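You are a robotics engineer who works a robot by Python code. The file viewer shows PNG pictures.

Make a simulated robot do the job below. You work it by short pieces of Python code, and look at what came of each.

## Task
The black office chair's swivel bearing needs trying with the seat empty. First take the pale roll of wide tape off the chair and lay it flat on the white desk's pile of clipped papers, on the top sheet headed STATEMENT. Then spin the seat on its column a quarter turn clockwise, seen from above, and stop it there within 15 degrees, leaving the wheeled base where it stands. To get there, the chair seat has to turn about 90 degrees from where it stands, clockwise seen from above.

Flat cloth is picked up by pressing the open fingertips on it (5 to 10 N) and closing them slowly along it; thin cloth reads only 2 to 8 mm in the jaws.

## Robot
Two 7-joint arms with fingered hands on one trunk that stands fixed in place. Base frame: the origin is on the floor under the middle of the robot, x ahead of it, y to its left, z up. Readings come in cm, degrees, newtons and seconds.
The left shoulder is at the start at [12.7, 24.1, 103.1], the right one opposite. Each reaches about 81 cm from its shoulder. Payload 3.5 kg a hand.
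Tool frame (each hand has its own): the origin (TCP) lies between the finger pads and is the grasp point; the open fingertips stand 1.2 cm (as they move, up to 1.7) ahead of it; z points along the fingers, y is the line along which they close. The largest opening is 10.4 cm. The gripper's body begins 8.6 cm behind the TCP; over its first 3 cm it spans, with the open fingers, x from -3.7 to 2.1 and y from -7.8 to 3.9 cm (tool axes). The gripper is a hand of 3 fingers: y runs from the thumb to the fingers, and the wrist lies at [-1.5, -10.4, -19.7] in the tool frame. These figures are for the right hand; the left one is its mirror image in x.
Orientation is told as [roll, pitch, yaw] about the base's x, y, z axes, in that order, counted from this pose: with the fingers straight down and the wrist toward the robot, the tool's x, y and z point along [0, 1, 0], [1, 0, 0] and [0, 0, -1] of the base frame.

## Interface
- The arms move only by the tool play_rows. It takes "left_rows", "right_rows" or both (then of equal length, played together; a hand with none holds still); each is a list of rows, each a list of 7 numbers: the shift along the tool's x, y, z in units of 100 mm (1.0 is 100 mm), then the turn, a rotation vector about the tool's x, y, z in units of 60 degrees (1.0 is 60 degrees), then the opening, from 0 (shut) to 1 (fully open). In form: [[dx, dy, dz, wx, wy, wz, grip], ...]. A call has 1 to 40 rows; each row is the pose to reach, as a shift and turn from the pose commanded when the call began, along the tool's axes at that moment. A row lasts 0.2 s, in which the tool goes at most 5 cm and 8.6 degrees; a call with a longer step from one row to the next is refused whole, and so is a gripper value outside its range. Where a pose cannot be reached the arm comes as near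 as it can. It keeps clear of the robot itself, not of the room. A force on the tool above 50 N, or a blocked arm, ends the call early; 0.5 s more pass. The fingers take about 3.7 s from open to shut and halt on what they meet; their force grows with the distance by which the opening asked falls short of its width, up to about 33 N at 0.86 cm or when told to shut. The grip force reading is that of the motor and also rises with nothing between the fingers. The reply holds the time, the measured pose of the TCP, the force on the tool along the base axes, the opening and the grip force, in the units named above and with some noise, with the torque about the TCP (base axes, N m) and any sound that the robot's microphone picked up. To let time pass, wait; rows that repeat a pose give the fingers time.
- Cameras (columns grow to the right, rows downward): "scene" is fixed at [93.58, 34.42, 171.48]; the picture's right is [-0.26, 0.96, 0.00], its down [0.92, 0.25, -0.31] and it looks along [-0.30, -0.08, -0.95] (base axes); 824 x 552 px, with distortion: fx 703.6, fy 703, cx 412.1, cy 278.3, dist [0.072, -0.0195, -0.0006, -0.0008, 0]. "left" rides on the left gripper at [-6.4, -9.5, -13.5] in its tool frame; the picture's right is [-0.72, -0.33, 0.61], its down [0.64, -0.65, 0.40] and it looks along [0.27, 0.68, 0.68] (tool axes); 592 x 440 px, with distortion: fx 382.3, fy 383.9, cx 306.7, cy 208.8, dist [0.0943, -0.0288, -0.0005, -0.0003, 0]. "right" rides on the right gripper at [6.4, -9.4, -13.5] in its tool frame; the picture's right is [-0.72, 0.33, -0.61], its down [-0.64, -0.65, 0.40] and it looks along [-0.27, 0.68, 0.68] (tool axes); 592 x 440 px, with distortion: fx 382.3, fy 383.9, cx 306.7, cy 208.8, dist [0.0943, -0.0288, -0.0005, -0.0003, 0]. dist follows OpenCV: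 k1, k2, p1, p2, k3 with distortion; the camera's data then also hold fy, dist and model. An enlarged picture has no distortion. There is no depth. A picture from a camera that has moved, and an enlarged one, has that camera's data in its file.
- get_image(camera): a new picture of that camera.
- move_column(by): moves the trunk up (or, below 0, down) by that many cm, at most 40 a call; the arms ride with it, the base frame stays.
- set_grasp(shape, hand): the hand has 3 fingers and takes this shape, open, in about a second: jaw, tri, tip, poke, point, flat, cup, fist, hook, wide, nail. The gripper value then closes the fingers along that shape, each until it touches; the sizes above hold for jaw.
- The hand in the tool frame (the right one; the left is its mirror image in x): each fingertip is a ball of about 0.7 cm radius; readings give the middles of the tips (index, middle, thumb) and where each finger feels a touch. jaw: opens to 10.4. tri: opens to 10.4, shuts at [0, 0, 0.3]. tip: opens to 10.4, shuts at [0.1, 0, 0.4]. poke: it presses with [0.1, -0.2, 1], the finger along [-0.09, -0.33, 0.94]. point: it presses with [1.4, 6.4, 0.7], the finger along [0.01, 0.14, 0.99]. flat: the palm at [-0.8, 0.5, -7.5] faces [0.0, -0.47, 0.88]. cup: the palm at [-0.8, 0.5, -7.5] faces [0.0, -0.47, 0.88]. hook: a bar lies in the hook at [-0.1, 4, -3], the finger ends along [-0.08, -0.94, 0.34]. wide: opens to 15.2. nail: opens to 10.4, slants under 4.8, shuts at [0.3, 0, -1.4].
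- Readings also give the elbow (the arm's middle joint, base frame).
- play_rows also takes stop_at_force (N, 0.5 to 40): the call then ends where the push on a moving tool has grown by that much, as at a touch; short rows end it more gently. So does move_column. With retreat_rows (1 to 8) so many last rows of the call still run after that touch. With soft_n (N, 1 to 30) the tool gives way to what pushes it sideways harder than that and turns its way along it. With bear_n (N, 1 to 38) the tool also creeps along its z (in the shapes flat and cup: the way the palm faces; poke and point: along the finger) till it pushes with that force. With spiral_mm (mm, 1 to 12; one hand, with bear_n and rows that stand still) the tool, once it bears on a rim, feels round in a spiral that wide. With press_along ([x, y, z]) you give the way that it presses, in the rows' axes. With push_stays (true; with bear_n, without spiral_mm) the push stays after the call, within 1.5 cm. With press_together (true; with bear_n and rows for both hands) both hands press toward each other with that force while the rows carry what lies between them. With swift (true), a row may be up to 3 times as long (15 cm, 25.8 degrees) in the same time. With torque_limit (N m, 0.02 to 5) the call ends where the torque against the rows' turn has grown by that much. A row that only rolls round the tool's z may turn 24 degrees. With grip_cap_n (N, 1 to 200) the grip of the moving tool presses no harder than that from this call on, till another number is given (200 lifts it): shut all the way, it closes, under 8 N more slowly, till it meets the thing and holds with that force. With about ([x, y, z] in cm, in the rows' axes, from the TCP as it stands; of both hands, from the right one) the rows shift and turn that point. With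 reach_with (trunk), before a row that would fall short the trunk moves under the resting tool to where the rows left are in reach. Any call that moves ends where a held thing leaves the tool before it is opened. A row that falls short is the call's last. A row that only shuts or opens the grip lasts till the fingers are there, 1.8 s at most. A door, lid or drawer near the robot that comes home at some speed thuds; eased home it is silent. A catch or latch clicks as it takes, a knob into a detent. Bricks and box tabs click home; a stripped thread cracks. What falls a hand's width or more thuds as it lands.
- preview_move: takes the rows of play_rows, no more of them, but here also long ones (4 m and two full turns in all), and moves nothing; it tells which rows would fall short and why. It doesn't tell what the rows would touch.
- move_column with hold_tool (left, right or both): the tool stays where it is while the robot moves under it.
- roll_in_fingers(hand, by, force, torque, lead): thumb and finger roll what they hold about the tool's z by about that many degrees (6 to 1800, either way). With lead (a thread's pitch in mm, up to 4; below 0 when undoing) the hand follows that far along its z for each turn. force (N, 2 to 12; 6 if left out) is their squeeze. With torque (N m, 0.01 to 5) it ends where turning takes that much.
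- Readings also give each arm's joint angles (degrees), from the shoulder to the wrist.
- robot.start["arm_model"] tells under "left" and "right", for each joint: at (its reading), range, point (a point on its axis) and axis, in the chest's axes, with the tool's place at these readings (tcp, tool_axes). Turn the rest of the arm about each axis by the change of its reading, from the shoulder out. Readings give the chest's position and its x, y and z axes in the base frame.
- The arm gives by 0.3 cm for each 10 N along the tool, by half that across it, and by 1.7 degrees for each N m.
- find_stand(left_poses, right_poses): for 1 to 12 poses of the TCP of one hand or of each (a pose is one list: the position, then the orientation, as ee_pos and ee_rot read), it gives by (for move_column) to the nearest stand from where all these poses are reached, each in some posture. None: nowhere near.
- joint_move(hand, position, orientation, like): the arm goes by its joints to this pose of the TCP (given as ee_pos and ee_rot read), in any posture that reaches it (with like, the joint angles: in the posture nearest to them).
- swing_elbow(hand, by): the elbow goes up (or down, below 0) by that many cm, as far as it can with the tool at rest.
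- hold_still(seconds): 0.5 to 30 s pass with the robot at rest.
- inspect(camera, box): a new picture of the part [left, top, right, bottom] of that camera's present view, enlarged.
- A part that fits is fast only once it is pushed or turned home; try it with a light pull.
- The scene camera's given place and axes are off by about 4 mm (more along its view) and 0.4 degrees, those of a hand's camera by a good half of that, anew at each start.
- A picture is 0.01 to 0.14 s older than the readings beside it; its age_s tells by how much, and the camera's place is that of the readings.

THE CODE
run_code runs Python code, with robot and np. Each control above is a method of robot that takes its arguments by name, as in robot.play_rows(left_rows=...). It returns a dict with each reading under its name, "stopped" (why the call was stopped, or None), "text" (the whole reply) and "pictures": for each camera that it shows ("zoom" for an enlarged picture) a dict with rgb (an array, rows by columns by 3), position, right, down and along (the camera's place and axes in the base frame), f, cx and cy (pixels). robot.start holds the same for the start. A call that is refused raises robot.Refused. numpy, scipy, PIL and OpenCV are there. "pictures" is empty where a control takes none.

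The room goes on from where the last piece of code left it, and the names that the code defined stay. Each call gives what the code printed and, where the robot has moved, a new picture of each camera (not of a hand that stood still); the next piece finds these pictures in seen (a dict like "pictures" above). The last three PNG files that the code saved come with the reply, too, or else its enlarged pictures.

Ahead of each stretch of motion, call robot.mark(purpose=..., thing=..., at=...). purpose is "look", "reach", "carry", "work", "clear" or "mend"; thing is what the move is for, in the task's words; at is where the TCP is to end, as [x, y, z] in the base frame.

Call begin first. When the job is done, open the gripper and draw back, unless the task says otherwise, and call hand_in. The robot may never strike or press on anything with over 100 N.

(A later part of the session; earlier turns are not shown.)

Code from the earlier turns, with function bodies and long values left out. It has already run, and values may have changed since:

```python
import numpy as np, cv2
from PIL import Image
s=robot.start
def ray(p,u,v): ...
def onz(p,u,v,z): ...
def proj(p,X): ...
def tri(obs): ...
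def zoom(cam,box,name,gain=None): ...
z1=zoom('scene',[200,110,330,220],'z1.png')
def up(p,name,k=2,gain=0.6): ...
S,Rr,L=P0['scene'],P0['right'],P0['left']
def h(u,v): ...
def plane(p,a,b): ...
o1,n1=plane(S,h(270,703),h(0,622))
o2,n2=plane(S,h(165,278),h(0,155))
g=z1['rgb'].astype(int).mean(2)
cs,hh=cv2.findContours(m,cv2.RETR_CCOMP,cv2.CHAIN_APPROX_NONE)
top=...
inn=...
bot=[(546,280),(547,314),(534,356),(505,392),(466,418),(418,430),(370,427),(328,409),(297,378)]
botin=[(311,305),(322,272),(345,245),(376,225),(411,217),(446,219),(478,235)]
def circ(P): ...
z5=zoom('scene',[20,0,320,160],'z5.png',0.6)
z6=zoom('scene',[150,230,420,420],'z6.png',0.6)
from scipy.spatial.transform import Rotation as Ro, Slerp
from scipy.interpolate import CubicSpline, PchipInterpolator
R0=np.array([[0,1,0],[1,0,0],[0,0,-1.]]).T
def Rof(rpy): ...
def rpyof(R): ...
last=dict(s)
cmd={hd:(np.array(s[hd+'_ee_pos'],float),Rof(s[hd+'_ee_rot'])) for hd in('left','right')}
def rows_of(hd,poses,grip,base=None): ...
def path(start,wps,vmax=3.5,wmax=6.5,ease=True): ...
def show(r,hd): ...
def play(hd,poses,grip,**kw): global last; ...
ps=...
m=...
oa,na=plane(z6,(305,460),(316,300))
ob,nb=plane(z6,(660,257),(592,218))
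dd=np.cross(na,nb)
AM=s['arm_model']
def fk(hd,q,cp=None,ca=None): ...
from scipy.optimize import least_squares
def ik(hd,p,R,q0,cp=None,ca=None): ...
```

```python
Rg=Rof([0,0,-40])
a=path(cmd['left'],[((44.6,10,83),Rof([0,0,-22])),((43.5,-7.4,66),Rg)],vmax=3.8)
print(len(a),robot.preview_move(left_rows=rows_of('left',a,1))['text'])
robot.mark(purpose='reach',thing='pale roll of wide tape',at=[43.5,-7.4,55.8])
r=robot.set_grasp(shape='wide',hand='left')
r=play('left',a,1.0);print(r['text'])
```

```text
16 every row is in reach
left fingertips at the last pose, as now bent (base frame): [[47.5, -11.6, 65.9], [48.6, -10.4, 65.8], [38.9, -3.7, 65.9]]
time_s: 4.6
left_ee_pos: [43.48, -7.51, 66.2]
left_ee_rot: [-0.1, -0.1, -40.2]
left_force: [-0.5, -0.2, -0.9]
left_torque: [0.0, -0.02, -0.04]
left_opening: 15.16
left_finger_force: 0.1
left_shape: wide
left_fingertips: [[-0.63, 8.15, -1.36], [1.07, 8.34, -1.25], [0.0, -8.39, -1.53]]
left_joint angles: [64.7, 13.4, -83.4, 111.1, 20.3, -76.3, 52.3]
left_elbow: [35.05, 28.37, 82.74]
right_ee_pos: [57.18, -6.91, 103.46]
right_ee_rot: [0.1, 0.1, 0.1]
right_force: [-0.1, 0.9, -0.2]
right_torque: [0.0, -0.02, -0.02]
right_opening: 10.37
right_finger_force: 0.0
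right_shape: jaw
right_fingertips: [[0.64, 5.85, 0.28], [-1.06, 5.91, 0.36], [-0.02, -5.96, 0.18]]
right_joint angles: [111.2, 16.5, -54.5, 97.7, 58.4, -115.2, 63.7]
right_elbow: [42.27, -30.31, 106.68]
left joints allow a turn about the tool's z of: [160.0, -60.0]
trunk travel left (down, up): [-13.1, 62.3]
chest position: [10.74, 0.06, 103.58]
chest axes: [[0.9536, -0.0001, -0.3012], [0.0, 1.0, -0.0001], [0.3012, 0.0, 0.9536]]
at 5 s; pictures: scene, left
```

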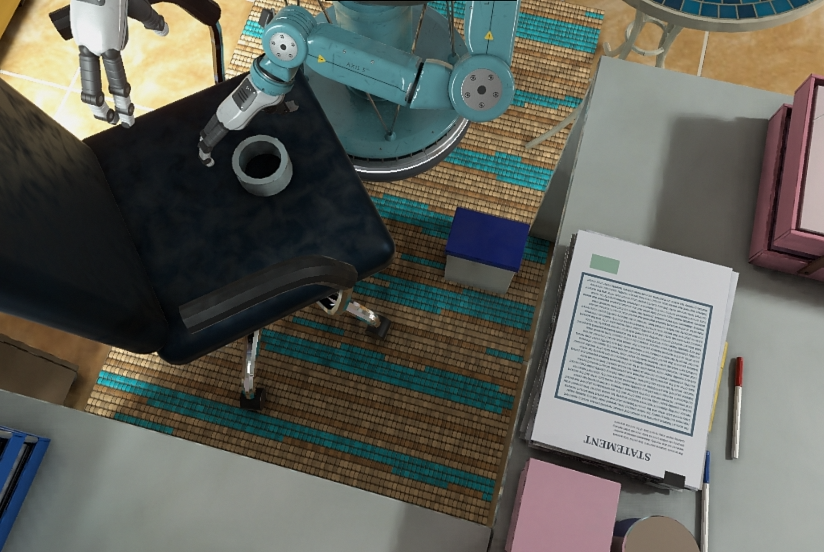

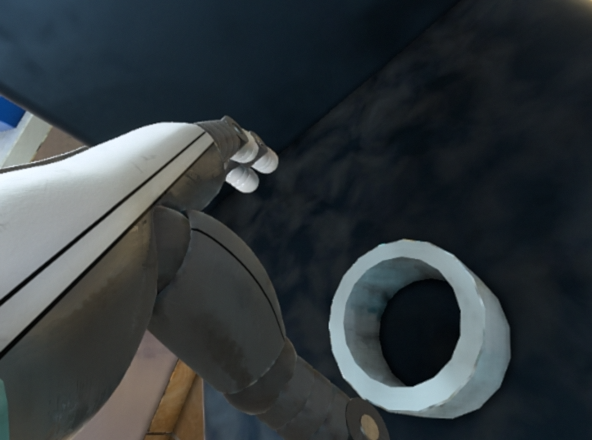

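```python
P1=dict(seen);L1=P1['left']
zl=zoom('left',[300,220,540,435],'zl.png',0.8)
im=zl['rgb'].copy()
th=np.linspace(0,2*np.pi,60)
for z,rr in((58,5.0),(58,3.8),(53.2,5.0)):
    for u,v in proj(zl,np.c_[43.5+rr*np.cos(th),-7.4+rr*np.sin(th),z+0*th]): cv2.circle(im,(int(round(u)),int(round(v))),1,(255,0,0),-1)
Image.fromarray(im).resize((1184,888)).save('ov.png')
up(L1,'l1.png',2,0.5)
```

```text
zl.png (444, 592, 3) {'position': array([32.11, -6.21, 79.48]), 'right': array([-0.71, -0.34, -0.61]), 'down': array([-0.09,  0.91, -0.41]), 'along': array([ 0.7 , -0.24, -0.68]), 'f': 814.4, 'cx': 61.5, 'cy': -23.3, 'age_s': 0.033}
at 5 s; pictures: zl.png, ov.png, l1.png
```

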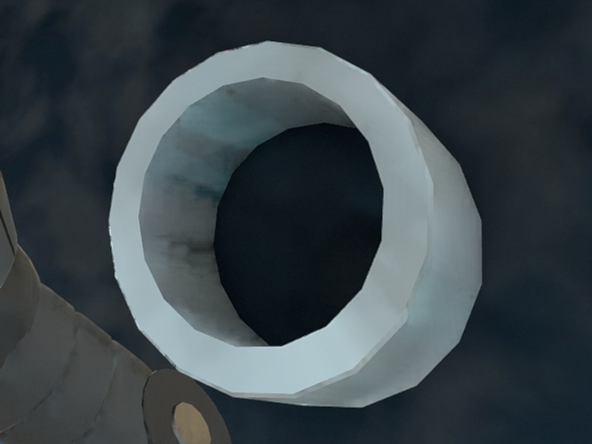

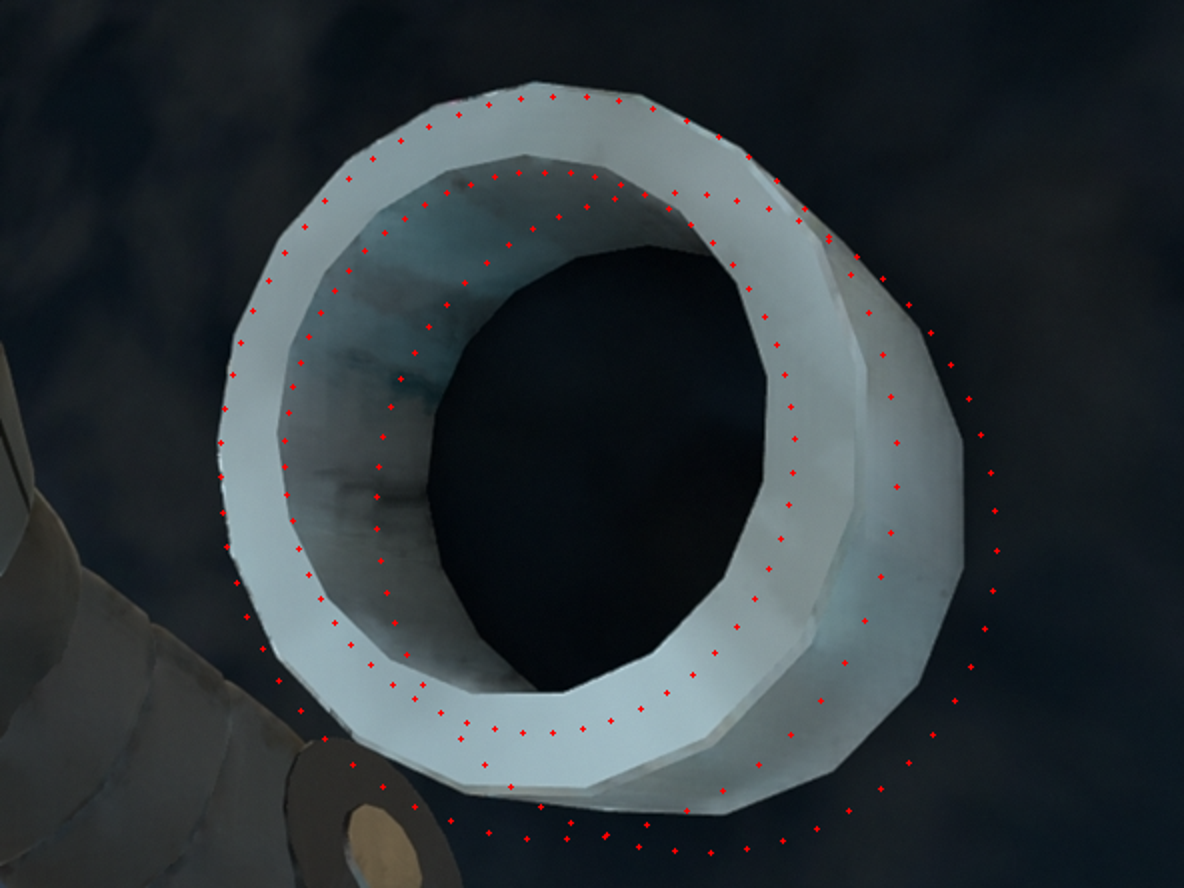

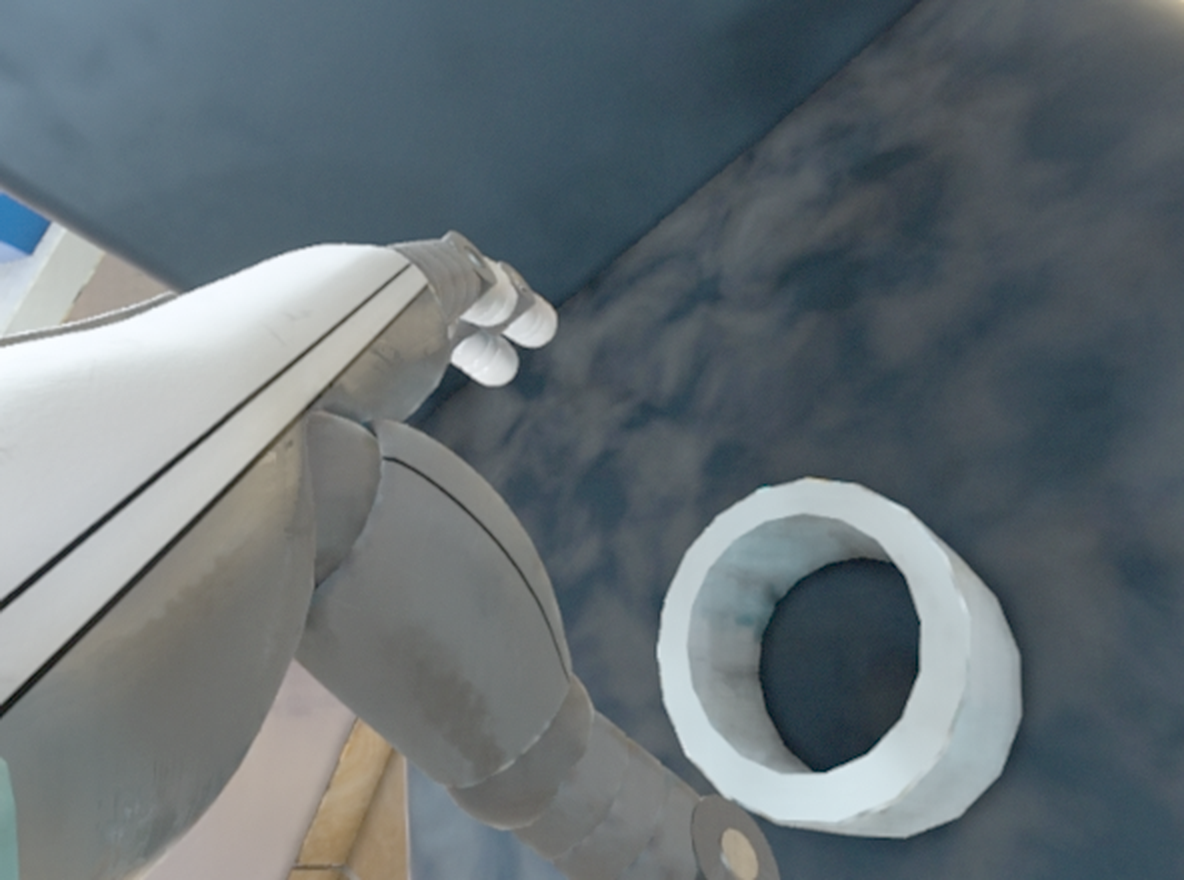

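```python
innl=[(525,155),(605,167),(680,210),(738,284),(767,378),(763,480),(724,577),(653,652),(563,692),(470,692),(389,658),(327,596),(290,517),(277,432),(289,350),(323,274),(378,211),(447,171)]
for z in (57,57.5,58,58.5,59):
    print(z,circ(np.array([onz(zl,*h(*q),z) for q in innl])),circ(np.array([onz(z1,*q,z) for q in inn])))
botl=[(920,330),(963,440),(963,567),(920,683),(835,770),(725,814)]
for z in (52.5,53,53.5,54): print('b',z,circ(np.array([onz(zl,*h(*q),z) for q in botl])))
print('seat/back line',onz(L1,*h(915,3),53.2),onz(L1,*h(580,285),53.2))
```

```text
57 (array([44.37, -7.74]), np.float64(3.92), np.float64(0.007)) (array([43.04, -7.77]), np.float64(3.84), np.float64(0.019))
57.5 (array([44.1, -7.7]), np.float64(3.84), np.float64(0.007)) (array([43.26, -7.59]), np.float64(3.82), np.float64(0.019))
58 (array([43.82, -7.67]), np.float64(3.75), np.float64(0.007)) (array([43.48, -7.4 ]), np.float64(3.8), np.float64(0.019))
58.5 (array([43.55, -7.63]), np.float64(3.66), np.float64(0.007)) (array([43.71, -7.22]), np.float64(3.79), np.float64(0.019))
59 (array([43.28, -7.6 ]), np.float64(3.57), np.float64(0.006)) (array([43.93, -7.03]), np.float64(3.77), np.float64(0.018))
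b 52.5 (array([44.19, -7.71]), np.float64(5.1), np.float64(0.007))
b 53 (array([43.96, -7.68]), np.float64(5.0), np.float64(0.007))
b 53.5 (array([43.74, -7.65]), np.float64(4.91), np.float64(0.007))
b 54 (array([43.51, -7.62]), np.float64(4.81), np.float64(0.007))
seat/back line [ 49.81 -37.93  53.2 ] [ 65.79 -23.41  53.2 ]
at 5 s; pictures: none, as the robot has not moved
```

```python
g=np.array([43.75,-7.6,55.7])-0.1*Rg[:,0]
a=path(cmd['left'],[(g,Rg)],vmax=2.5)
r=play('left',a,1.0);show(r,'left')
if not r['stopped'] and np.linalg.norm(r['left_force'])<4:
    r=play('left',[cmd['left']]*3,[0.45,0.45,0.45],grip_cap_n=15);print(r['text'])
```

```text
t 6.4 stopped None
  left_ee_pos [43.48, -7.66, 55.99]
  left_ee_rot [-0.2, -0.2, -40.2]
  left_force [-0.2, 0.3, 0.2]
  left_torque [0.01, -0.01, -0.02]
  left_opening 15.16
  left_finger_force 0.0
  left_shape wide
  left_fingertips [[-0.63, 8.15, -1.36], [1.07, 8.34, -1.25], [0.0, -8.39, -1.53]]
  left_joint angles [56.8, 11.9, -88.2, 95.0, 11.1, -60.4, 52.8]
  left_elbow [31.83, 27.42, 80.18]
  trunk travel left (down, up) [-13.1, 62.3]
  chest position [10.74, 0.06, 103.59]
time_s: 8.5
left_ee_pos: [43.62, -7.76, 55.98]
left_ee_rot: [-0.3, -0.4, -40.0]
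left_force: [0.8, 0.6, 2.6]
left_mean force: [-0.16, 0.09, 0.84]
left_torque: [-0.08, -0.05, 0.01]
left_opening: 9.94
left_finger_force: 13.0
left_shape: wide
left_fingertips: [[-0.6, 5.88, 0.28], [1.08, 4.81, 0.48], [0.0, -6.25, 0.0]]
left_touch: [[-0.84, 4.56, -2.21], [1.14, 4.29, 0.34], [-0.13, -4.83, -2.39]]
left_joint angles: [56.8, 12.1, -88.1, 95.3, 10.9, -60.4, 52.9]
left_elbow: [31.96, 27.59, 79.62]
right_ee_pos: [57.17, -6.91, 103.46]
right_ee_rot: [0.1, 0.1, 0.1]
right_force: [-0.1, 0.2, 0.2]
right_mean force: [-0.03, 0.09, -0.06]
right_torque: [0.0, -0.01, -0.04]
right_opening: 10.37
right_finger_force: 0.0
right_shape: jaw
right_fingertips: [[0.64, 5.85, 0.28], [-1.06, 5.91, 0.36], [-0.02, -5.96, 0.18]]
right_joint angles: [111.2, 16.5, -54.5, 97.7, 58.4, -115.2, 63.7]
right_elbow: [42.27, -30.31, 106.68]
left joints allow a turn about the tool's z of: [50.0, -70.0]
trunk travel left (down, up): [-13.1, 62.3]
chest position: [10.72, 0.07, 103.6]
chest axes: [[0.9536, 0.0, -0.3009], [0.0, 1.0, -0.0001], [0.3009, 0.0001, 0.9536]]
at 9 s; pictures: scene, left
```

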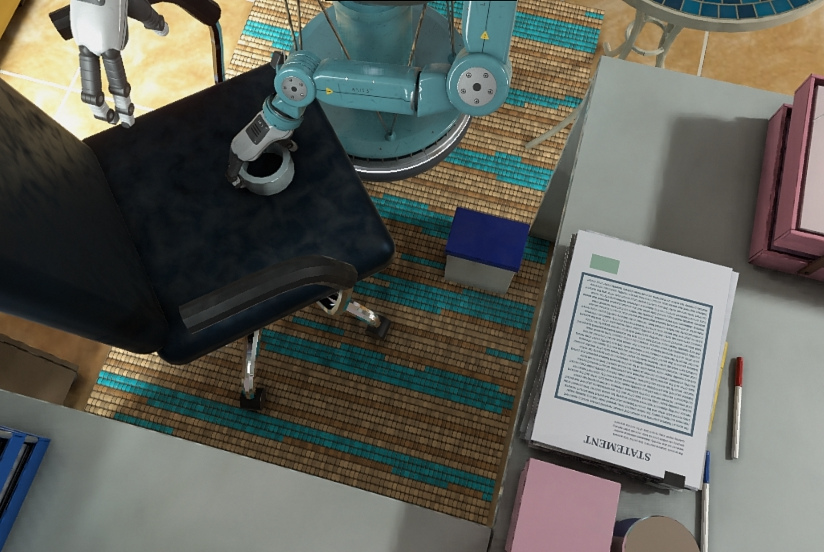

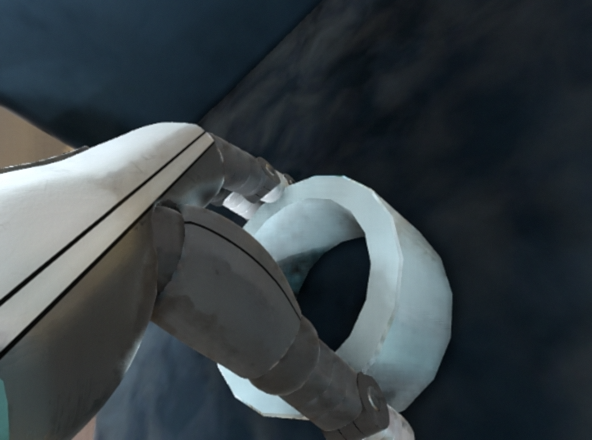

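```python
za=zoom('left',[190,150,480,440],'za.png',0.8)
zb=zoom('scene',[200,110,330,220],'zb.png',0.8)
```

```text
za.png (444, 592, 3) {'position': array([32.24, -6.45, 69.54]), 'right': array([-0.71, -0.35, -0.61]), 'down': array([-0.09,  0.91, -0.41]), 'along': array([ 0.7 , -0.24, -0.67]), 'f': 601.3, 'cx': 253.0, 'cy': 91.8, 'age_s': 0.039}
zb.png (549, 824, 3) {'position': array([ 93.58,  34.42, 171.48]), 'right': array([-0.26,  0.96,  0.  ]), 'down': array([ 0.92,  0.25, -0.31]), 'along': array([-0.3 , -0.08, -0.95]), 'f': 3525.2, 'cx': 1143.8, 'cy': 839.3, 'age_s': 0.054}
at 9 s; pictures: za.png, zb.png
```

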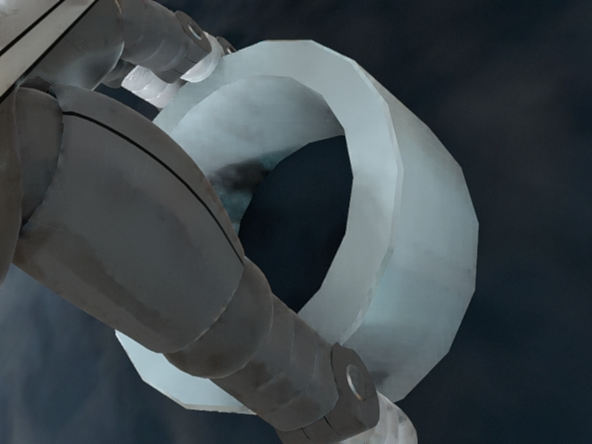

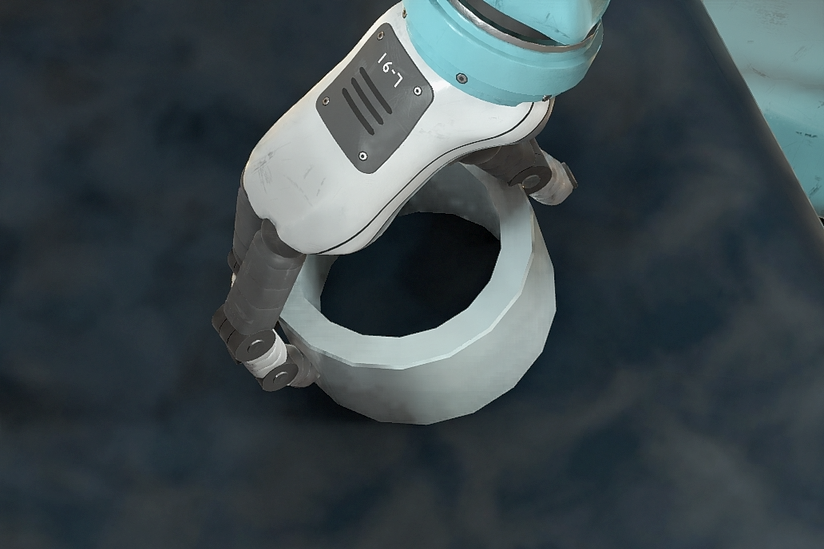

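```python
robot.mark(purpose='carry',thing='pale roll of wide tape',at=[66,57.3,82.5])
P2=dict(seen)
p0=cmd['left'][0].copy()
r=play('left',[(p0+[0,0,d],Rg) for d in (0.5,1.4,2.6,4.0)],0.45);print(r['text'])
```

```text
time_s: 9.8
left_ee_pos: [43.7, -7.62, 59.85]
left_ee_rot: [-0.1, -0.2, -40.1]
left_force: [-1.2, 0.0, -1.4]
left_torque: [-0.04, 0.03, 0.01]
left_opening: 8.99
left_finger_force: 15.3
left_shape: wide
left_fingertips: [[-0.61, 5.82, 0.29], [1.07, 4.62, 0.39], [-0.1, -6.13, 0.06]]
left_touch: [[-0.84, 4.35, -2.05], [1.07, 4.21, 0.45], [-0.12, -4.99, -2.4]]
left_joint angles: [60.0, 13.0, -87.0, 101.7, 14.5, -66.4, 52.8]
left_elbow: [32.97, 28.15, 81.26]
right_ee_pos: [57.19, -6.92, 103.45]
right_ee_rot: [0.1, 0.1, 0.1]
right_force: [1.0, -0.5, 0.7]
right_torque: [-0.02, 0.02, 0.0]
right_opening: 10.37
right_finger_force: 0.1
right_shape: jaw
right_fingertips: [[0.64, 5.85, 0.28], [-1.06, 5.91, 0.36], [-0.02, -5.96, 0.18]]
right_joint angles: [111.1, 16.6, -54.5, 97.7, 58.4, -115.2, 63.7]
right_elbow: [42.22, -30.43, 106.62]
left joints allow a turn about the tool's z of: [140.0, -80.0]
trunk travel left (down, up): [-13.1, 62.3]
chest position: [10.73, 0.06, 103.64]
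chest axes: [[0.9537, 0.0, -0.3006], [0.0, 1.0, 0.0], [0.3006, 0.0, 0.9537]]
at 10 s; pictures: scene, left
```

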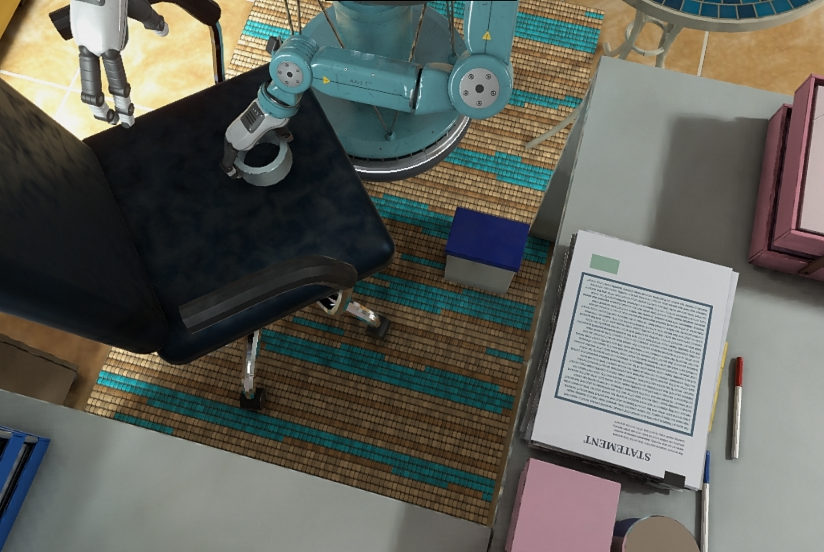

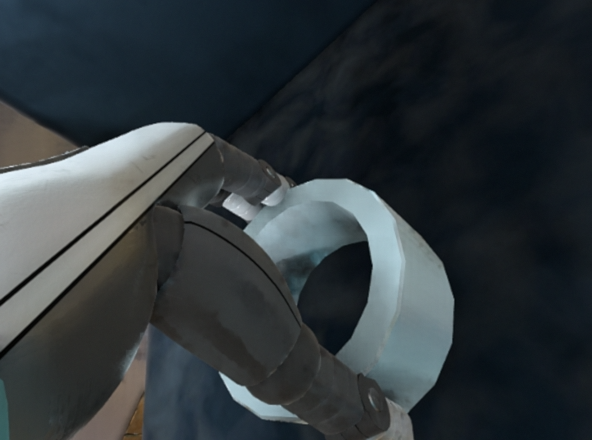

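```python
A=robot.get_image(camera='left')['pictures']['left']['rgb']
r=robot.hold_still(seconds=1.0);show(r,'left')
B=robot.get_image(camera='left')['pictures']['left']['rgb']
def shift(A,B,box=(330,170,470,370)):
    f=lambda I:cv2.GaussianBlur(I.astype(np.float32).mean(2),(0,0),1.2)[box[1]:box[3],box[0]:box[2]]
    W=np.eye(2,3,dtype=np.float32);c,W=cv2.findTransformECC(f(A),f(B),W,cv2.MOTION_TRANSLATION);return W[:,2],c
print(shift(P2['left']['rgb'],A),shift(A,B))
```

```text
t 10.8 stopped None
  left_ee_pos [43.56, -7.76, 59.78]
  left_ee_rot [-0.1, -0.2, -40.2]
  left_force [-0.2, 0.7, -1.4]
  left_mean force [-0.16, 0.0, -1.46]
  left_torque [-0.02, 0.01, 0.02]
  left_opening 9.01
  left_finger_force 14.7
  left_shape wide
  left_fingertips [[-0.61, 5.82, 0.29], [1.07, 4.62, 0.39], [0.07, -5.93, 0.04]]
  left_touch [[-0.82, 4.38, -2.07], [1.0, 4.19, 0.41], [-0.1, -4.85, -2.39]]
  left_joint angles [60.0, 12.9, -87.0, 101.6, 14.5, -66.4, 52.8]
  left_elbow [32.97, 28.15, 81.26]
  trunk travel left (down, up) [-13.1, 62.3]
  chest position [10.73, 0.06, 103.64]
(array([2.13, 3.04], dtype=float32), 0.988473533001373) (array([-0.56, -0.34], dtype=float32), 0.9979159828027244)
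at 11 s; pictures: scene
```

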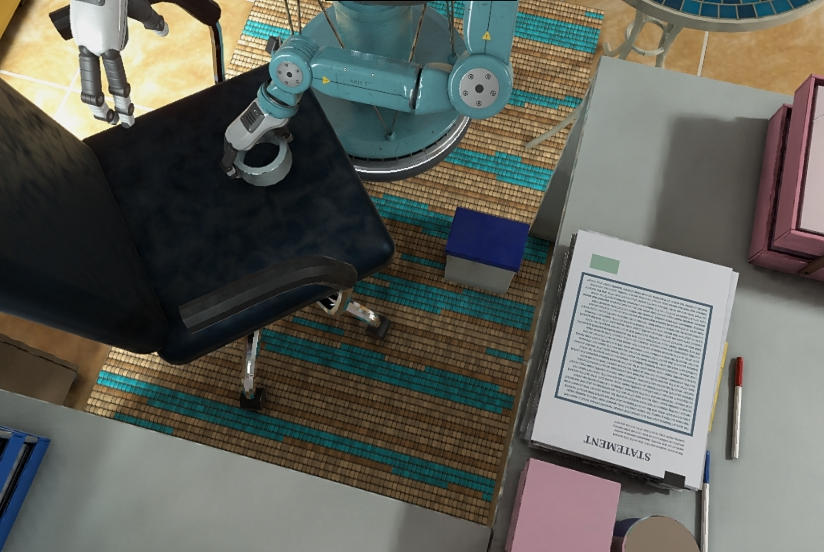

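```python
Rp=Rof([0,0,20])
b=path(cmd['left'],[((44.2,-3,72),Rof([0,0,-36])),((49,21,86.5),Rof([0,0,-12])),((60,46,89),Rof([0,0,11])),((66.5,57.4,85.5),Rp)],vmax=3.3)
pv=robot.preview_move(left_rows=rows_of('left',b,0.45))['text'];print(len(b),pv)
if 'every row' in pv:
    r=play('left',b,0.45);show(r,'left')
```

```text
28 every row is in reach
left fingertips at the last pose, as now bent (base frame): [[72.2, 58.7, 85.2], [70.6, 60.0, 85.1], [60.9, 55.4, 85.4]]
t 16.9 stopped None
  left_ee_pos [66.56, 57.27, 85.6]
  left_ee_rot [0.2, 0.0, 20.0]
  left_force [-0.1, 0.4, -1.1]
  left_torque [-0.05, 0.01, 0.01]
  left_opening 9.99
  left_finger_force 15.0
  left_shape wide
  left_fingertips [[-0.61, 5.82, 0.29], [1.2, 4.69, 0.54], [-0.01, -6.1, 0.18]]
  left_touch [[-0.76, 4.38, -2.07], [1.11, 4.25, 0.53], [-0.12, -4.96, -2.28]]
  left_joint angles [83.9, 57.0, -39.1, 58.0, 55.0, -71.6, 10.7]
  left_elbow [29.99, 48.16, 98.05]
  trunk travel left (down, up) [-13.1, 62.3]
  chest position [10.72, 0.07, 103.63]
at 17 s; pictures: scene, left
```

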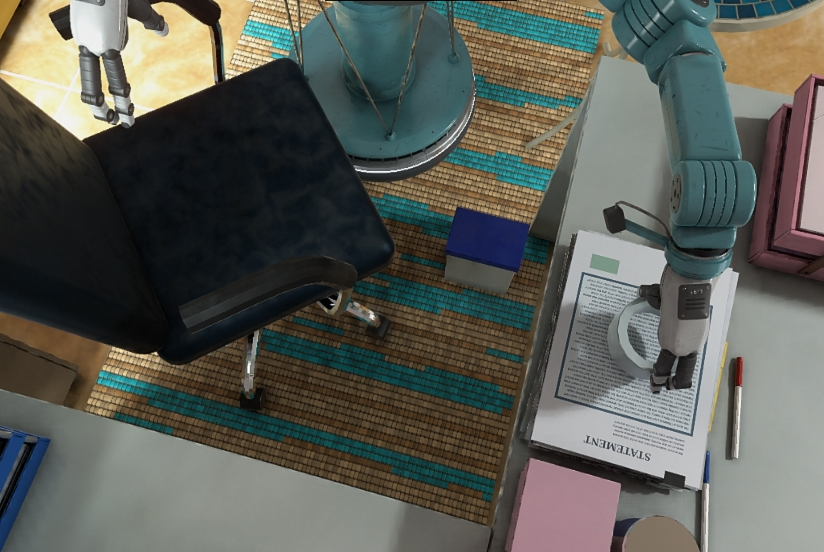

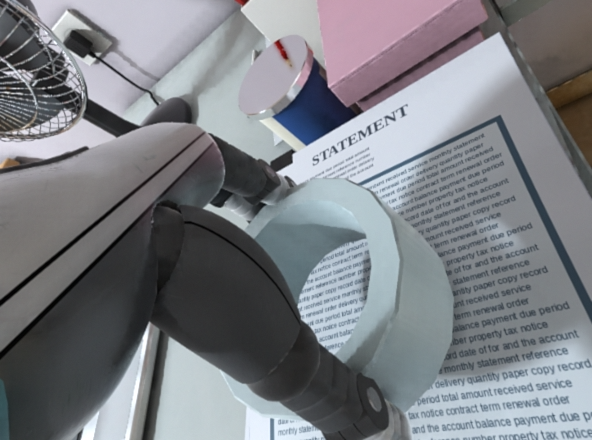

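```python
P3=dict(seen)
print(tri([(S,*h(1110,796)),(P3['left'],501,116)]),tri([(S,*h(1061,882)),(P3['left'],499,33)]))
p0=cmd['left'][0].copy()
r=play('left',[(p0-[0,0,d],Rp) for d in (0.5,1.0,1.5,1.9,2.2,2.45,2.7,2.95,3.2,3.45,3.7,3.95,4.2)],0.45,stop_at_force=2.5);print(r['text'])
```

```text
(array([75.52, 48.41, 79.8 ]), [0.21, 0.21]) (array([81.65, 46.61, 79.6 ]), [0.13, 0.13])
time_s: 19.4
left_ee_pos: [66.52, 57.36, 82.74]
left_ee_rot: [0.1, -0.1, 20.0]
left_force: [-1.0, -0.8, -0.2]
left_torque: [0.0, -0.04, 0.0]
left_opening: 9.83
left_finger_force: 15.6
left_shape: wide
left_fingertips: [[-0.5, 5.73, 0.27], [1.09, 4.65, 0.36], [-0.08, -6.31, 0.01]]
left_touch: [[-0.74, 4.28, -2.12], [1.12, 4.16, 0.39], [-0.09, -4.94, -2.27]]
left_joint angles: [79.9, 57.0, -38.6, 58.2, 55.2, -67.9, 11.3]
left_elbow: [29.44, 48.43, 96.68]
right_ee_pos: [57.17, -6.93, 103.45]
right_ee_rot: [0.1, 0.1, 0.1]
right_force: [-0.2, -0.9, 0.4]
right_torque: [0.03, 0.05, 0.02]
right_opening: 10.37
right_finger_force: 0.0
right_shape: jaw
right_fingertips: [[0.64, 5.85, 0.28], [-1.06, 5.91, 0.36], [-0.02, -5.96, 0.18]]
right_joint angles: [111.1, 16.6, -54.5, 97.7, 58.4, -115.2, 63.7]
right_elbow: [41.87, -30.19, 106.75]
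left joints allow a turn about the tool's z of: [30.0, -70.0]
trunk travel left (down, up): [-13.1, 62.3]
chest position: [10.71, 0.06, 103.63]
chest axes: [[0.9538, 0.0, -0.3006], [0.0, 1.0, 0.0], [0.3006, 0.0, 0.9538]]
stopped in row 10 (left hand): the force on the tool changed by as much as was asked; the commanded pose now lies on the row's line, as far along as the tool got
at 19 s; pictures: scene, left
```

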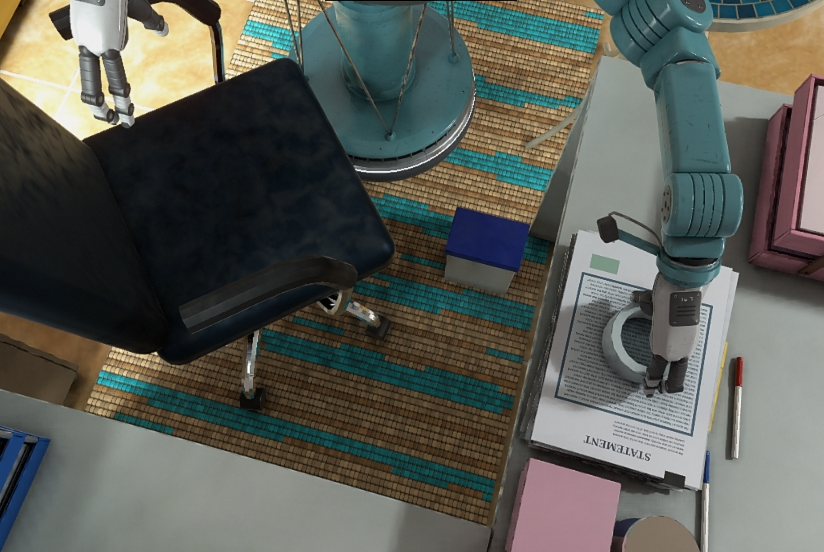

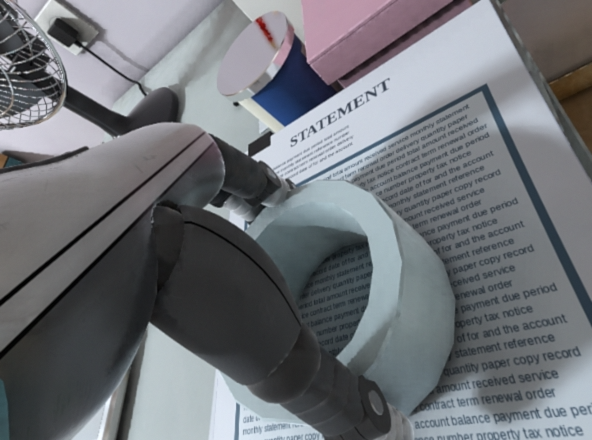

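```python
robot.mark(purpose='clear',thing='pale roll of wide tape',at=[58,51,97])
p0=cmd['left'][0].copy()
r=play('left',[cmd['left']]*2,0.95);show(r,'left')
if r['left_opening']>13:
    c=path(cmd['left'],[(p0+[0,0,6],Rp),((58,51,97),Rof([0,0,14]))],vmax=3.3)
    r=play('left',c,0.95);show(r,'left')
```

```text
t 21.0 stopped None
  left_ee_pos [66.52, 57.36, 82.72]
  left_ee_rot [0.2, 0.0, 20.0]
  left_force [-0.8, 0.6, 0.0]
  left_mean force [0.14, 0.03, 0.08]
  left_torque [-0.01, 0.0, 0.03]
  left_opening 14.45
  left_finger_force 0.2
  left_shape wide
  left_fingertips [[-0.57, 7.77, -1.09], [1.06, 7.9, -1.0], [0.0, -7.95, -1.11]]
  left_joint angles [80.0, 57.0, -38.7, 58.1, 55.2, -68.0, 11.2]
  left_elbow [29.81, 48.4, 96.94]
  trunk travel left (down, up) [-13.1, 62.3]
  chest position [10.72, 0.06, 103.63]
t 23.1 stopped None
  left_ee_pos [57.97, 50.97, 96.89]
  left_ee_rot [-0.2, 0.1, 13.7]
  left_force [0.6, -0.3, 0.4]
  left_torque [-0.03, -0.01, -0.04]
  left_opening 14.44
  left_finger_force 0.0
  left_shape wide
  left_fingertips [[-0.57, 7.77, -1.09], [1.13, 8.0, -1.01], [0.0, -7.95, -1.11]]
  left_joint angles [85.6, 70.2, -33.5, 88.4, 65.4, -91.0, 20.4]
  left_elbow [24.77, 51.96, 101.09]
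  trunk travel left (down, up) [-13.1, 62.3]
  chest position [10.72, 0.07, 103.67]
at 23 s; pictures: scene, left
```

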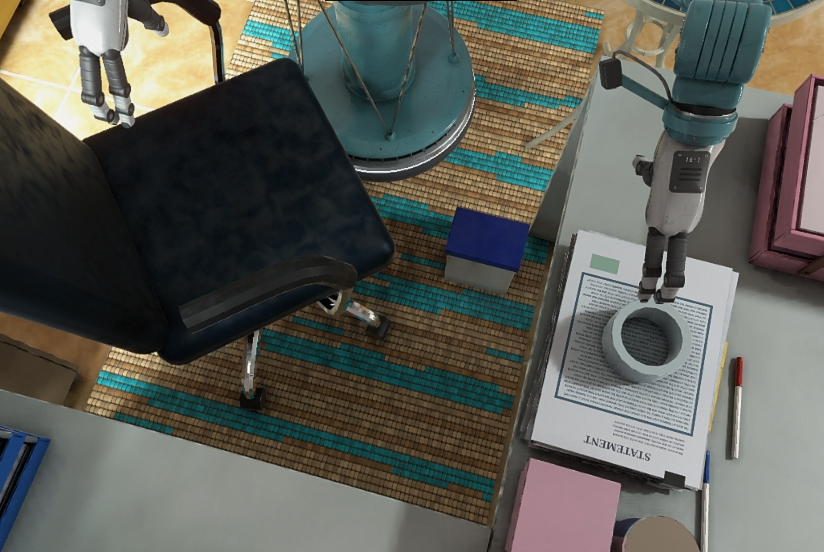

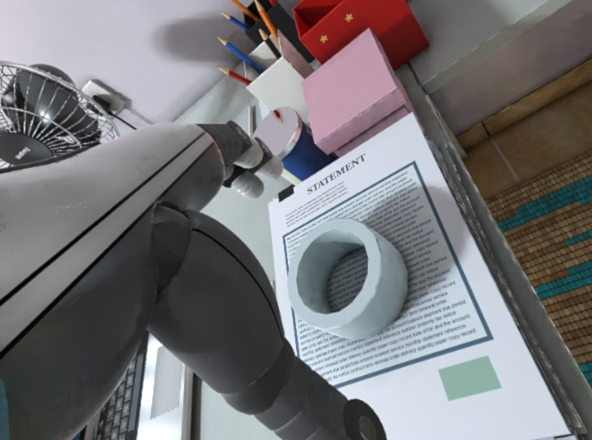

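```python
P4=dict(seen)
C=np.array([51.2,-13.5,0]);yaw0=132.2
fw=np.array([np.cos(np.radians(yaw0)),np.sin(np.radians(yaw0)),0]);la=np.array([fw[1],-fw[0],0])
def loc(X): d=np.array(X)-C;return np.array([d@fw,d@la,d[2]])
def glob(f,l,z,ang=0): return C+Ro.from_euler('z',ang,degrees=True).apply(f*fw+l*la)+[0,0,z]
# lower bounds of the backrest's height: points seen on its front face
n=fw+np.array([0,0,0.14]);p=glob(-17.2,0,53.2)
for cam,q in [(Rr,(800,412)),(Rr,(915,645)),(Rr,(1000,790)),(Rr,(1075,875)),(S,(0,160)),(S,(0,400)),(S,(0,560))]:
    o,d=ray(cam,*h(*q));print(q,loc(o+d*((p-o)@n)/(d@n)))
for H in (122,130,138):
  for lat in (-14,-8):
    cp=[0,0,H];ca=np.eye(3)
    st=(cmd['right'][0]+[0,0,H-103.6],cmd['right'][1])
    ps=path(st,[(glob(-27,lat,108),Rof([0,0,yaw0-180])),(glob(-27,lat,96),Rof([0,0,yaw0-180]))],vmax=5,ease=False)
    k=len(ps)
    ps+=[(glob(-27,lat,96,-a),Rof([0,0,yaw0-180-a])) for a in range(0,91,6)]
    q=np.array(last['right_joint angles'])
    print('H',H,'lat',lat)
    for i,(pp,R) in enumerate(ps):
        q,e=ik('right',pp,R,q,cp,ca)
        if i>=k and (i-k)%5==0: print('  ',pp,q.round(0),round(e,2),fk('right',q,cp,ca)[2][3])
for lat in (-14,-8):
    print(robot.find_stand(right_poses=[[*map(float,glob(-27,lat,96,-a)),0,0,yaw0-180-a] for a in range(0,91,15)])['text'])
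```

```text
(800, 412) [-23.07  17.7   95.1 ]
(915, 645) [-23.27   5.03  96.55]
(1000, 790) [-23.44  -1.24  97.76]
(1075, 875) [-23.65  -4.44  99.3 ]
(0, 160) [-20.44 -20.77  76.38]
(0, 400) [-22.17   6.86  88.66]
(0, 560) [-22.99  20.43  94.59]
H 122 lat -14
   [ 58.97 -42.91  96.  ] [ 69.  46. -66.  70.  39. -80.  71.] 0.0 [ 23.9  -43.77 114.97]
   [ 43.22 -42.85  96.  ] [  59.   62.  -63.  107.   42. -110.  112.] 0.0 [ 16.9  -49.39 114.65]
   [ 29.62 -34.93  96.  ] [  91.   63. -104.  128.   78. -115.  172.] 1.38 [ 18.36 -49.55 121.55]
   [ 21.79 -21.27  96.  ] [ 128.   15. -147.  111.  142.  -79.  172.] 13.2 [ 26.83 -30.22 138.23]
H 122 lat -8
   [ 63.41 -38.88  96.  ] [ 74.  33. -68.  54.  37. -78.  69.] 0.0 [ 27.97 -38.28 115.58]
   [ 49.09 -41.58  96.  ] [  64.   51.  -64.   92.   39. -108.  107.] 0.0 [ 21.37 -45.93 113.98]
   [ 35.33 -36.76  96.  ] [  90.   58. -102.  116.   75. -115.  165.] 0.0 [ 20.38 -48.13 121.28]
   [ 25.82 -25.71  96.  ] [ 122.   29. -147.  105.  128.  -86.  172.] 10.83 [ 26.35 -37.19 134.34]
H 130 lat -14
   [ 58.97 -42.91  96.  ] [ 62.  42. -68.  64.  35. -71.  75.] 0.0 [ 23.84 -42.39 119.76]
   [ 43.22 -42.85  96.  ] [  50.   59.  -65.  102.   36. -101.  116.] 0.0 [ 16.54 -48.47 119.48]
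   [ 29.62 -34.93  96.  ] [  64.   60.  -90.  123.   62. -115.  172.] 0.63 [ 17.94 -48.63 122.25]
   [ 21.79 -21.27  96.  ] [   4.   50.  -31.  126.   50. -115.  172.] 16.46 [  5.94 -46.32 109.84]
H 130 lat -8
   [ 63.41 -38.88  96.  ] [ 67.  29. -69.  45.  34. -67.  71.] 0.0 [ 27.97 -36.27 120.29]
   [ 49.09 -41.58  96.  ] [  56.   48.  -66.   86.   34. -100.  110.] 0.0 [ 20.89 -44.87 118.68]
   [ 35.33 -36.76  96.  ] [  64.   56.  -85.  110.   60. -115.  162.] 0.0 [ 19.54 -47.33 121.73]
   [ 25.82 -25.71  96.  ] [  41.   54.  -61.  107.   69. -115.  172.] 13.22 [ 15.92 -47.14 116.18]
H 138 lat -14
   [ 58.97 -42.91  96.  ] [ 57.  35. -69.  50.  32. -59.  76.] 0.0 [ 24.48 -39.33 124.6 ]
   [ 43.22 -42.85  96.  ] [ 43.  53. -66.  92.  29. -92. 118.] 0.0 [ 16.54 -46.62 123.95]
   [ 29.62 -34.93  96.  ] [  39.   53.  -73.  113.   44. -115.  166.] 0.0 [ 15.48 -46.48 122.73]
   [ 21.79 -21.27  96.  ] [  -3.   32.  -34.  115.   24. -115.  172.] 12.08 [  3.04 -38.63 111.46]
H 138 lat -8
   [ 63.41 -38.88  96.  ] [ 65.  13. -69.  12.  35. -48.  65.] 0.02 [ 29.63 -28.45 126.37]
   [ 49.09 -41.58  96.  ] [ 49.  43. -67.  76.  28. -90. 112.] 0.0 [ 20.81 -42.71 123.29]
   [ 35.33 -36.76  96.  ] [  38.   48.  -63.  100.   39. -115.  152.] 0.0 [ 16.69 -44.69 121.37]
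   [ 25.82 -25.71  96.  ] [  19.   41.  -46.  102.   44. -115.  172.] 9.76 [ 11.59 -42.22 115.73]
by: 30.0
by: 0.0
at 23 s; pictures: scene
```

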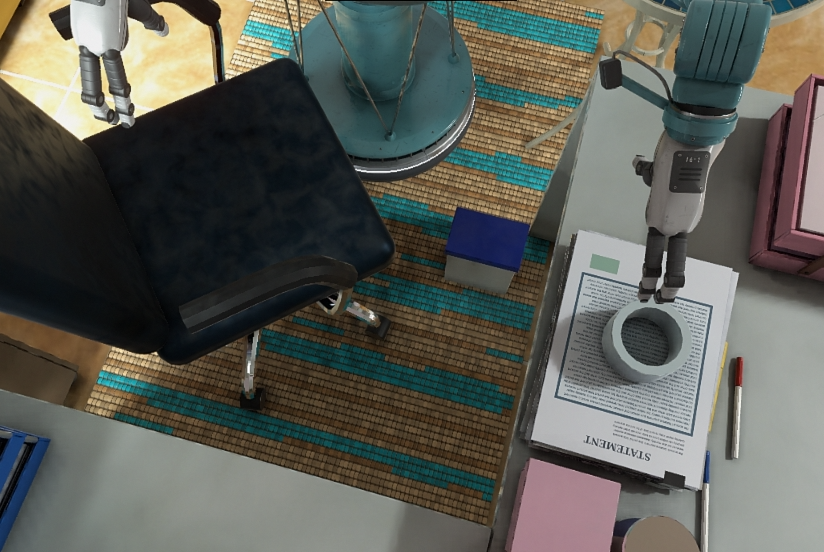

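```python
import time,itertools
def rod(a,t):
    K=np.array([[0,-a[2],a[1]],[a[2],0,-a[0]],[-a[1],a[0],0]]);return np.eye(3)+np.sin(t)*K+(1-np.cos(t))*K@K
MM={hd:dict(p=np.array(AM[hd]['point']),a=np.array([np.array(a)/np.linalg.norm(a) for a in AM[hd]['axis']]),at=np.array(AM[hd]['at']),rg=np.array(AM[hd]['range']),tcp=np.array(AM[hd]['tcp']),T=np.array(AM[hd]['tool_axes']).T) for hd in AM}
def fkj(hd,q):
    m=MM[hd];R=np.eye(3);t=np.zeros(3);P=np.zeros((7,3));A=np.zeros((7,3));d=np.radians(q-m['at'])
    for i in range(7):
        P[i]=R@m['p'][i]+t;A[i]=R@m['a'][i];Ri=rod(m['a'][i],d[i]);t=t+R@(m['p'][i]-Ri@m['p'][i]);R=R@Ri
    tcp=R@m['tcp']+t
    return tcp,R@m['T'],np.r_[np.cross(A,tcp-P).T,30*A.T],P
def ik2(hd,p,R,q,it=14,avoid=True):
    rg=MM[hd]['rg'];q=np.array(q,float)
    for k in range(it):
        a,b,J,P=fkj(hd,q);E=R@b.T
        e=np.r_[p-a,30*cv2.Rodrigues(E)[0].ravel()]
        Jp=J.T@np.linalg.inv(J@J.T+2*np.eye(6))
        z=np.radians(np.clip(rg[:,0]+25-q,0,None)-np.clip(q-rg[:,1]+25,0,None))*(0.1 if avoid and k<it-3 else 0)
        dq=np.degrees(Jp@e+z-Jp@(J@z));dq*=min(1,20/max(abs(dq).max(),1e-9))
        q=np.clip(q+dq,rg[:,0],rg[:,1])
    return q,np.linalg.norm(e),P
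def gripR(ang,phi,psi,dy=0): return Rof([0,0,yaw0-180-ang+dy])@Ro.from_euler('YX',[phi,psi],degrees=True).as_matrix()
res=[];t0=time.time()
for H,lat,phi,psi in itertools.product((128,136,144,152),(-18,-13,-8),(-50,-30,-15,0,15,30,50),(-15,0,15,30)):
    cp=np.array([0,0,H]);q=np.array([62,42,-68,64,35,-71,75.]);worst=0;mg=999;ez=999
    for a in (0,0,15,30,45,60,70,80,90):
        q,e,P=ik2('right',glob(-27,lat,98,-a)-cp,gripR(a,phi,psi),q)
        if a==0: worst=e;mg=999
        worst=max(worst,e);rg=MM['right']['rg'];mg=min(mg,(q-rg[:,0]).min(),(rg[:,1]-q).min());ez=min(ez,P[3][2]+H)
        if a>0 and worst>0.5:break
    if worst<0.5: res.append((round(mg),H,lat,phi,psi,round(ez),q.round(0)))
res.sort(key=lambda x:-x[0]);print(time.time()-t0,len(res))
for x in res[:40]:print(x)
print(gripR(0,30,0)[:,2]@la,gripR(0,0,30)[:,2]@fw)
```

```text
3.631397008895874 15
(13, 136, -8, 50, 15, 107, array([ -25.,   -6.,  -28.,  122.,  -71., -102.,  156.]))
(11, 136, -13, 50, 15, 109, array([-32., -12., -32., 121., -80., -99., 160.]))
(5, 136, -8, 50, 0, 106, array([ -17.,  -15.,  -23.,  111.,  -81., -110.,  154.]))
(4, 136, -13, 50, 0, 107, array([ -23.,  -19.,  -28.,  110.,  -86., -110.,  159.]))
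(4, 144, -18, 30, 15, 116, array([ -28.,   -6.,  -33.,  116.,  -55., -107.,  163.]))
(4, 144, -13, 30, 15, 115, array([ -22.,   -0.,  -30.,  117.,  -46., -110.,  161.]))
(3, 144, -8, 50, 0, 114, array([-17., -20., -13.,  94., -80., -97., 168.]))
(2, 152, -18, 30, 0, 123, array([ -19.,  -20.,  -19.,   86.,  -63., -101.,  170.]))
(1, 144, -18, 30, 0, 115, array([ -23.,  -19.,  -26.,  104.,  -67., -113.,  158.]))
(1, 144, -8, 50, -15, 114, array([  -5.,  -21.,  -10.,   78.,  -81., -112.,  171.]))
(0, 128, -13, 50, 0, 99, array([ -23.,  -23.,  -33.,  123.,  -98., -113.,  143.]))
(0, 128, -8, 50, 15, 99, array([ -21.,   -8.,  -32.,  135.,  -79., -110.,  140.]))
(0, 136, -18, 50, 0, 110, array([ -30.,  -23.,  -33.,  108.,  -91., -110.,  164.]))
(0, 144, -13, 30, 0, 114, array([ -17.,  -15.,  -21.,  104.,  -62., -114.,  154.]))
(0, 144, -13, 50, 0, 115, array([ -22.,  -22.,  -19.,   94.,  -83., -100.,  172.]))
0.49999999999999994 0.4999999999999999
at 23 s; pictures: none, as the robot has not moved
```

```python
def scan(Hs,lats,phis,psis,dy,seed,z=98,n=15):
    res=[]
    for H,lat,phi,psi in itertools.product(Hs,lats,phis,psis):
        cp=np.array([0,0,H]);q=np.array(seed,float);worst=0;mg=999;ez=999
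        for a in (0,0,0,15,30,45,60,70,80,90):
            q,e,P=ik2('right',glob(-27,lat,z,-a)-cp,gripR(a,phi,psi,dy),q)
            if a==0: worst=e;mg=999;qs=q.round(0);ez=999
            worst=max(worst,e);rg=MM['right']['rg'];mg=min(mg,(q-rg[:,0]).min(),(rg[:,1]-q).min());ez=min(ez,P[3][2]+H)
            if a>0 and worst>0.5:break
        if worst<0.5: res.append((round(mg),H,lat,phi,psi,round(ez),qs,q.round(0),(P[3]+cp).round(0)))
    res.sort(key=lambda x:-x[0]);print(len(res))
    for x in res[:n]:print(*x)
    return res
U=scan((128,136,144),(-18,-13,-8),(-30,-15,0,15,30),(-15,0,15,30),0,[62,42,-68,64,-145,71,-105.],n=25)
print([x for x in U if x[3]==0 and x[4]==0])
V=scan((122,128,136),(-18,-13),(-70,-50,-30,0),(-37,-25,-15,0),180,[62,42,-68,44,35,-71,-105.])
```

```text
34
10 136 -18 -15 15 121 [  70.   23.  -70.   17. -134.   70. -134.] [  44.   49.  -78.  131. -102.  100.   36.] [ 18. -45. 121.]
6 144 -18 -15 0 126 [  60.   26.  -84.   30. -143.   58. -109.] [  45.   36.  -90.  106. -102.  102.   28.] [ 21. -39. 126.]
6 144 -18 0 15 122 [  61.   25.  -64.   14. -125.   50. -137.] [  27.   39.  -76.  123. -132.  109.   37.] [ 14. -41. 122.]
6 144 -8 15 -15 130 [  64.   25. -111.   39. -157.   40.  -52.] [  63.   22. -115.   89.  -97.  106.   42.] [ 27. -33. 130.]
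5 136 -13 0 15 120 [  68.   27.  -65.   26. -129.   63. -129.] [  44.   48.  -78.  132. -114.  110.   40.] [ 18. -45. 120.]
5 144 -8 0 -15 129 [  61.   10. -102.   12. -146.   41.  -83.] [  61.   27. -109.   87.  -94.  106.   26.] [ 26. -36. 130.]
4 144 -13 -15 -15 129 [  62.   15. -104.   21. -147.   53.  -91.] [  60.   27. -107.   87.  -86.  103.   17.] [ 26. -35. 129.]
4 144 -13 0 -15 129 [  63.   30. -105.   46. -155.   52.  -70.] [  60.   24. -110.   91.  -92.  105.   34.] [ 26. -34. 129.]
4 144 -13 0 0 126 [  59.   27.  -79.   33. -143.   49. -104.] [  45.   36.  -89.  107. -112.  109.   35.] [ 21. -39. 126.]
3 128 -18 -15 15 119 [  74.   34.  -70.   40. -133.   85. -129.] [ 63.  51. -83. 139. -85.  99.  44.] [ 21. -46. 119.]
3 136 -18 0 15 118 [  62.   41.  -65.   47. -128.   67. -123.] [  44.   41.  -83.  135. -114.  111.   51.] [ 19. -42. 118.]
3 144 -18 -15 -15 128 [  63.   31. -106.   48. -153.   61.  -82.] [  58.   24. -108.   91.  -84.  101.   25.] [ 26. -34. 128.]
2 128 -13 0 15 119 [  72.   35.  -65.   43. -128.   76. -125.] [ 63.  50. -83. 140. -94. 109.  49.] [ 22. -45. 119.]
2 144 -18 -30 -15 128 [  60.   14. -107.   17. -146.   59. -102.] [  59.   26. -108.   85.  -77.  100.    7.] [ 26. -35. 128.]
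2 144 -18 0 -15 128 [  63.   40. -105.   60. -160.   54.  -65.] [  58.   19. -110.   94.  -90.  103.   42.] [ 26. -31. 128.]
2 144 -18 0 0 124 [  55.   40.  -78.   51. -145.   52.  -98.] [  43.   31.  -91.  110. -112.  109.   43.] [ 21. -37. 124.]
1 144 -13 15 -15 129 [  66.   36. -115.   55. -163.   44.  -44.] [  62.   18. -116.   92.  -93.  105.   50.] [ 27. -31. 129.]
1 144 -8 15 0 126 [  57.   24.  -72.   27. -142.   35. -101.] [  46.   35.  -91.  105. -123.  114.   40.] [ 21. -39. 126.]
0 128 -8 -15 0 121 [  78.   12.  -79.   16. -141.   71. -124.] [  88.   49. -109.  116.  -73.  101.   20.] [ 24. -45. 126.]
0 136 -18 -30 -15 126 [  71.   31. -104.   54. -150.   78. -100.] [  76.   28. -118.  100.  -63.   95.   12.] [ 29. -36. 128.]
0 136 -18 -30 0 125 [  69.   22.  -89.   29. -142.   75. -120.] [ 64.  43. -99. 112. -77.  95.  18.] [ 23. -42. 125.]
0 136 -18 -15 -15 127 [  68.   41.  -97.   67. -154.   73.  -89.] [  75.   25. -116.  105.  -70.   97.   31.] [ 29. -35. 128.]
0 136 -18 -15 0 124 [  66.   38.  -81.   54. -143.   73. -108.] [ 61.  39. -96. 119. -87. 100.  37.] [ 24. -41. 124.]
0 136 -13 -30 -15 125 [  70.   17. -104.   30. -146.   71. -106.] [  78.   31. -120.   94.  -64.   99.    4.] [ 28. -37. 129.]
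0 136 -13 -15 -15 126 [  70.   31.  -99.   54. -151.   71.  -91.] [  77.   30. -117.  101.  -72.  100.   23.] [ 29. -37. 129.]
[(4, 144, -13, 0, 0, 126, array([  59.,   27.,  -79.,   33., -143.,   49., -104.]), array([  45.,   36.,  -89.,  107., -112.,  109.,   35.]), array([ 21., -39., 126.])), (2, 144, -18, 0, 0, 124, array([  55.,   40.,  -78.,   51., -145.,   52.,  -98.]), array([  43.,   31.,  -91.,  110., -112.,  109.,   43.]), array([ 21., -37., 124.])), (0, 136, -13, 0, 0, 124, array([  63.,   38.,  -75.,   55., -143.,   64., -103.]), array([ 63.,  39., -98., 119., -96., 107.,  44.]), array([ 24., -41., 124.])), (0, 136, -8, 0, 0, 125, array([  67.,   25.,  -76.,   36., -142.,   60., -107.]), array([ 63.,  44., -94., 115., -98., 109.,  34.]), array([ 23., -43., 125.]))]
0
at 23 s; pictures: none, as the robot has not moved
```

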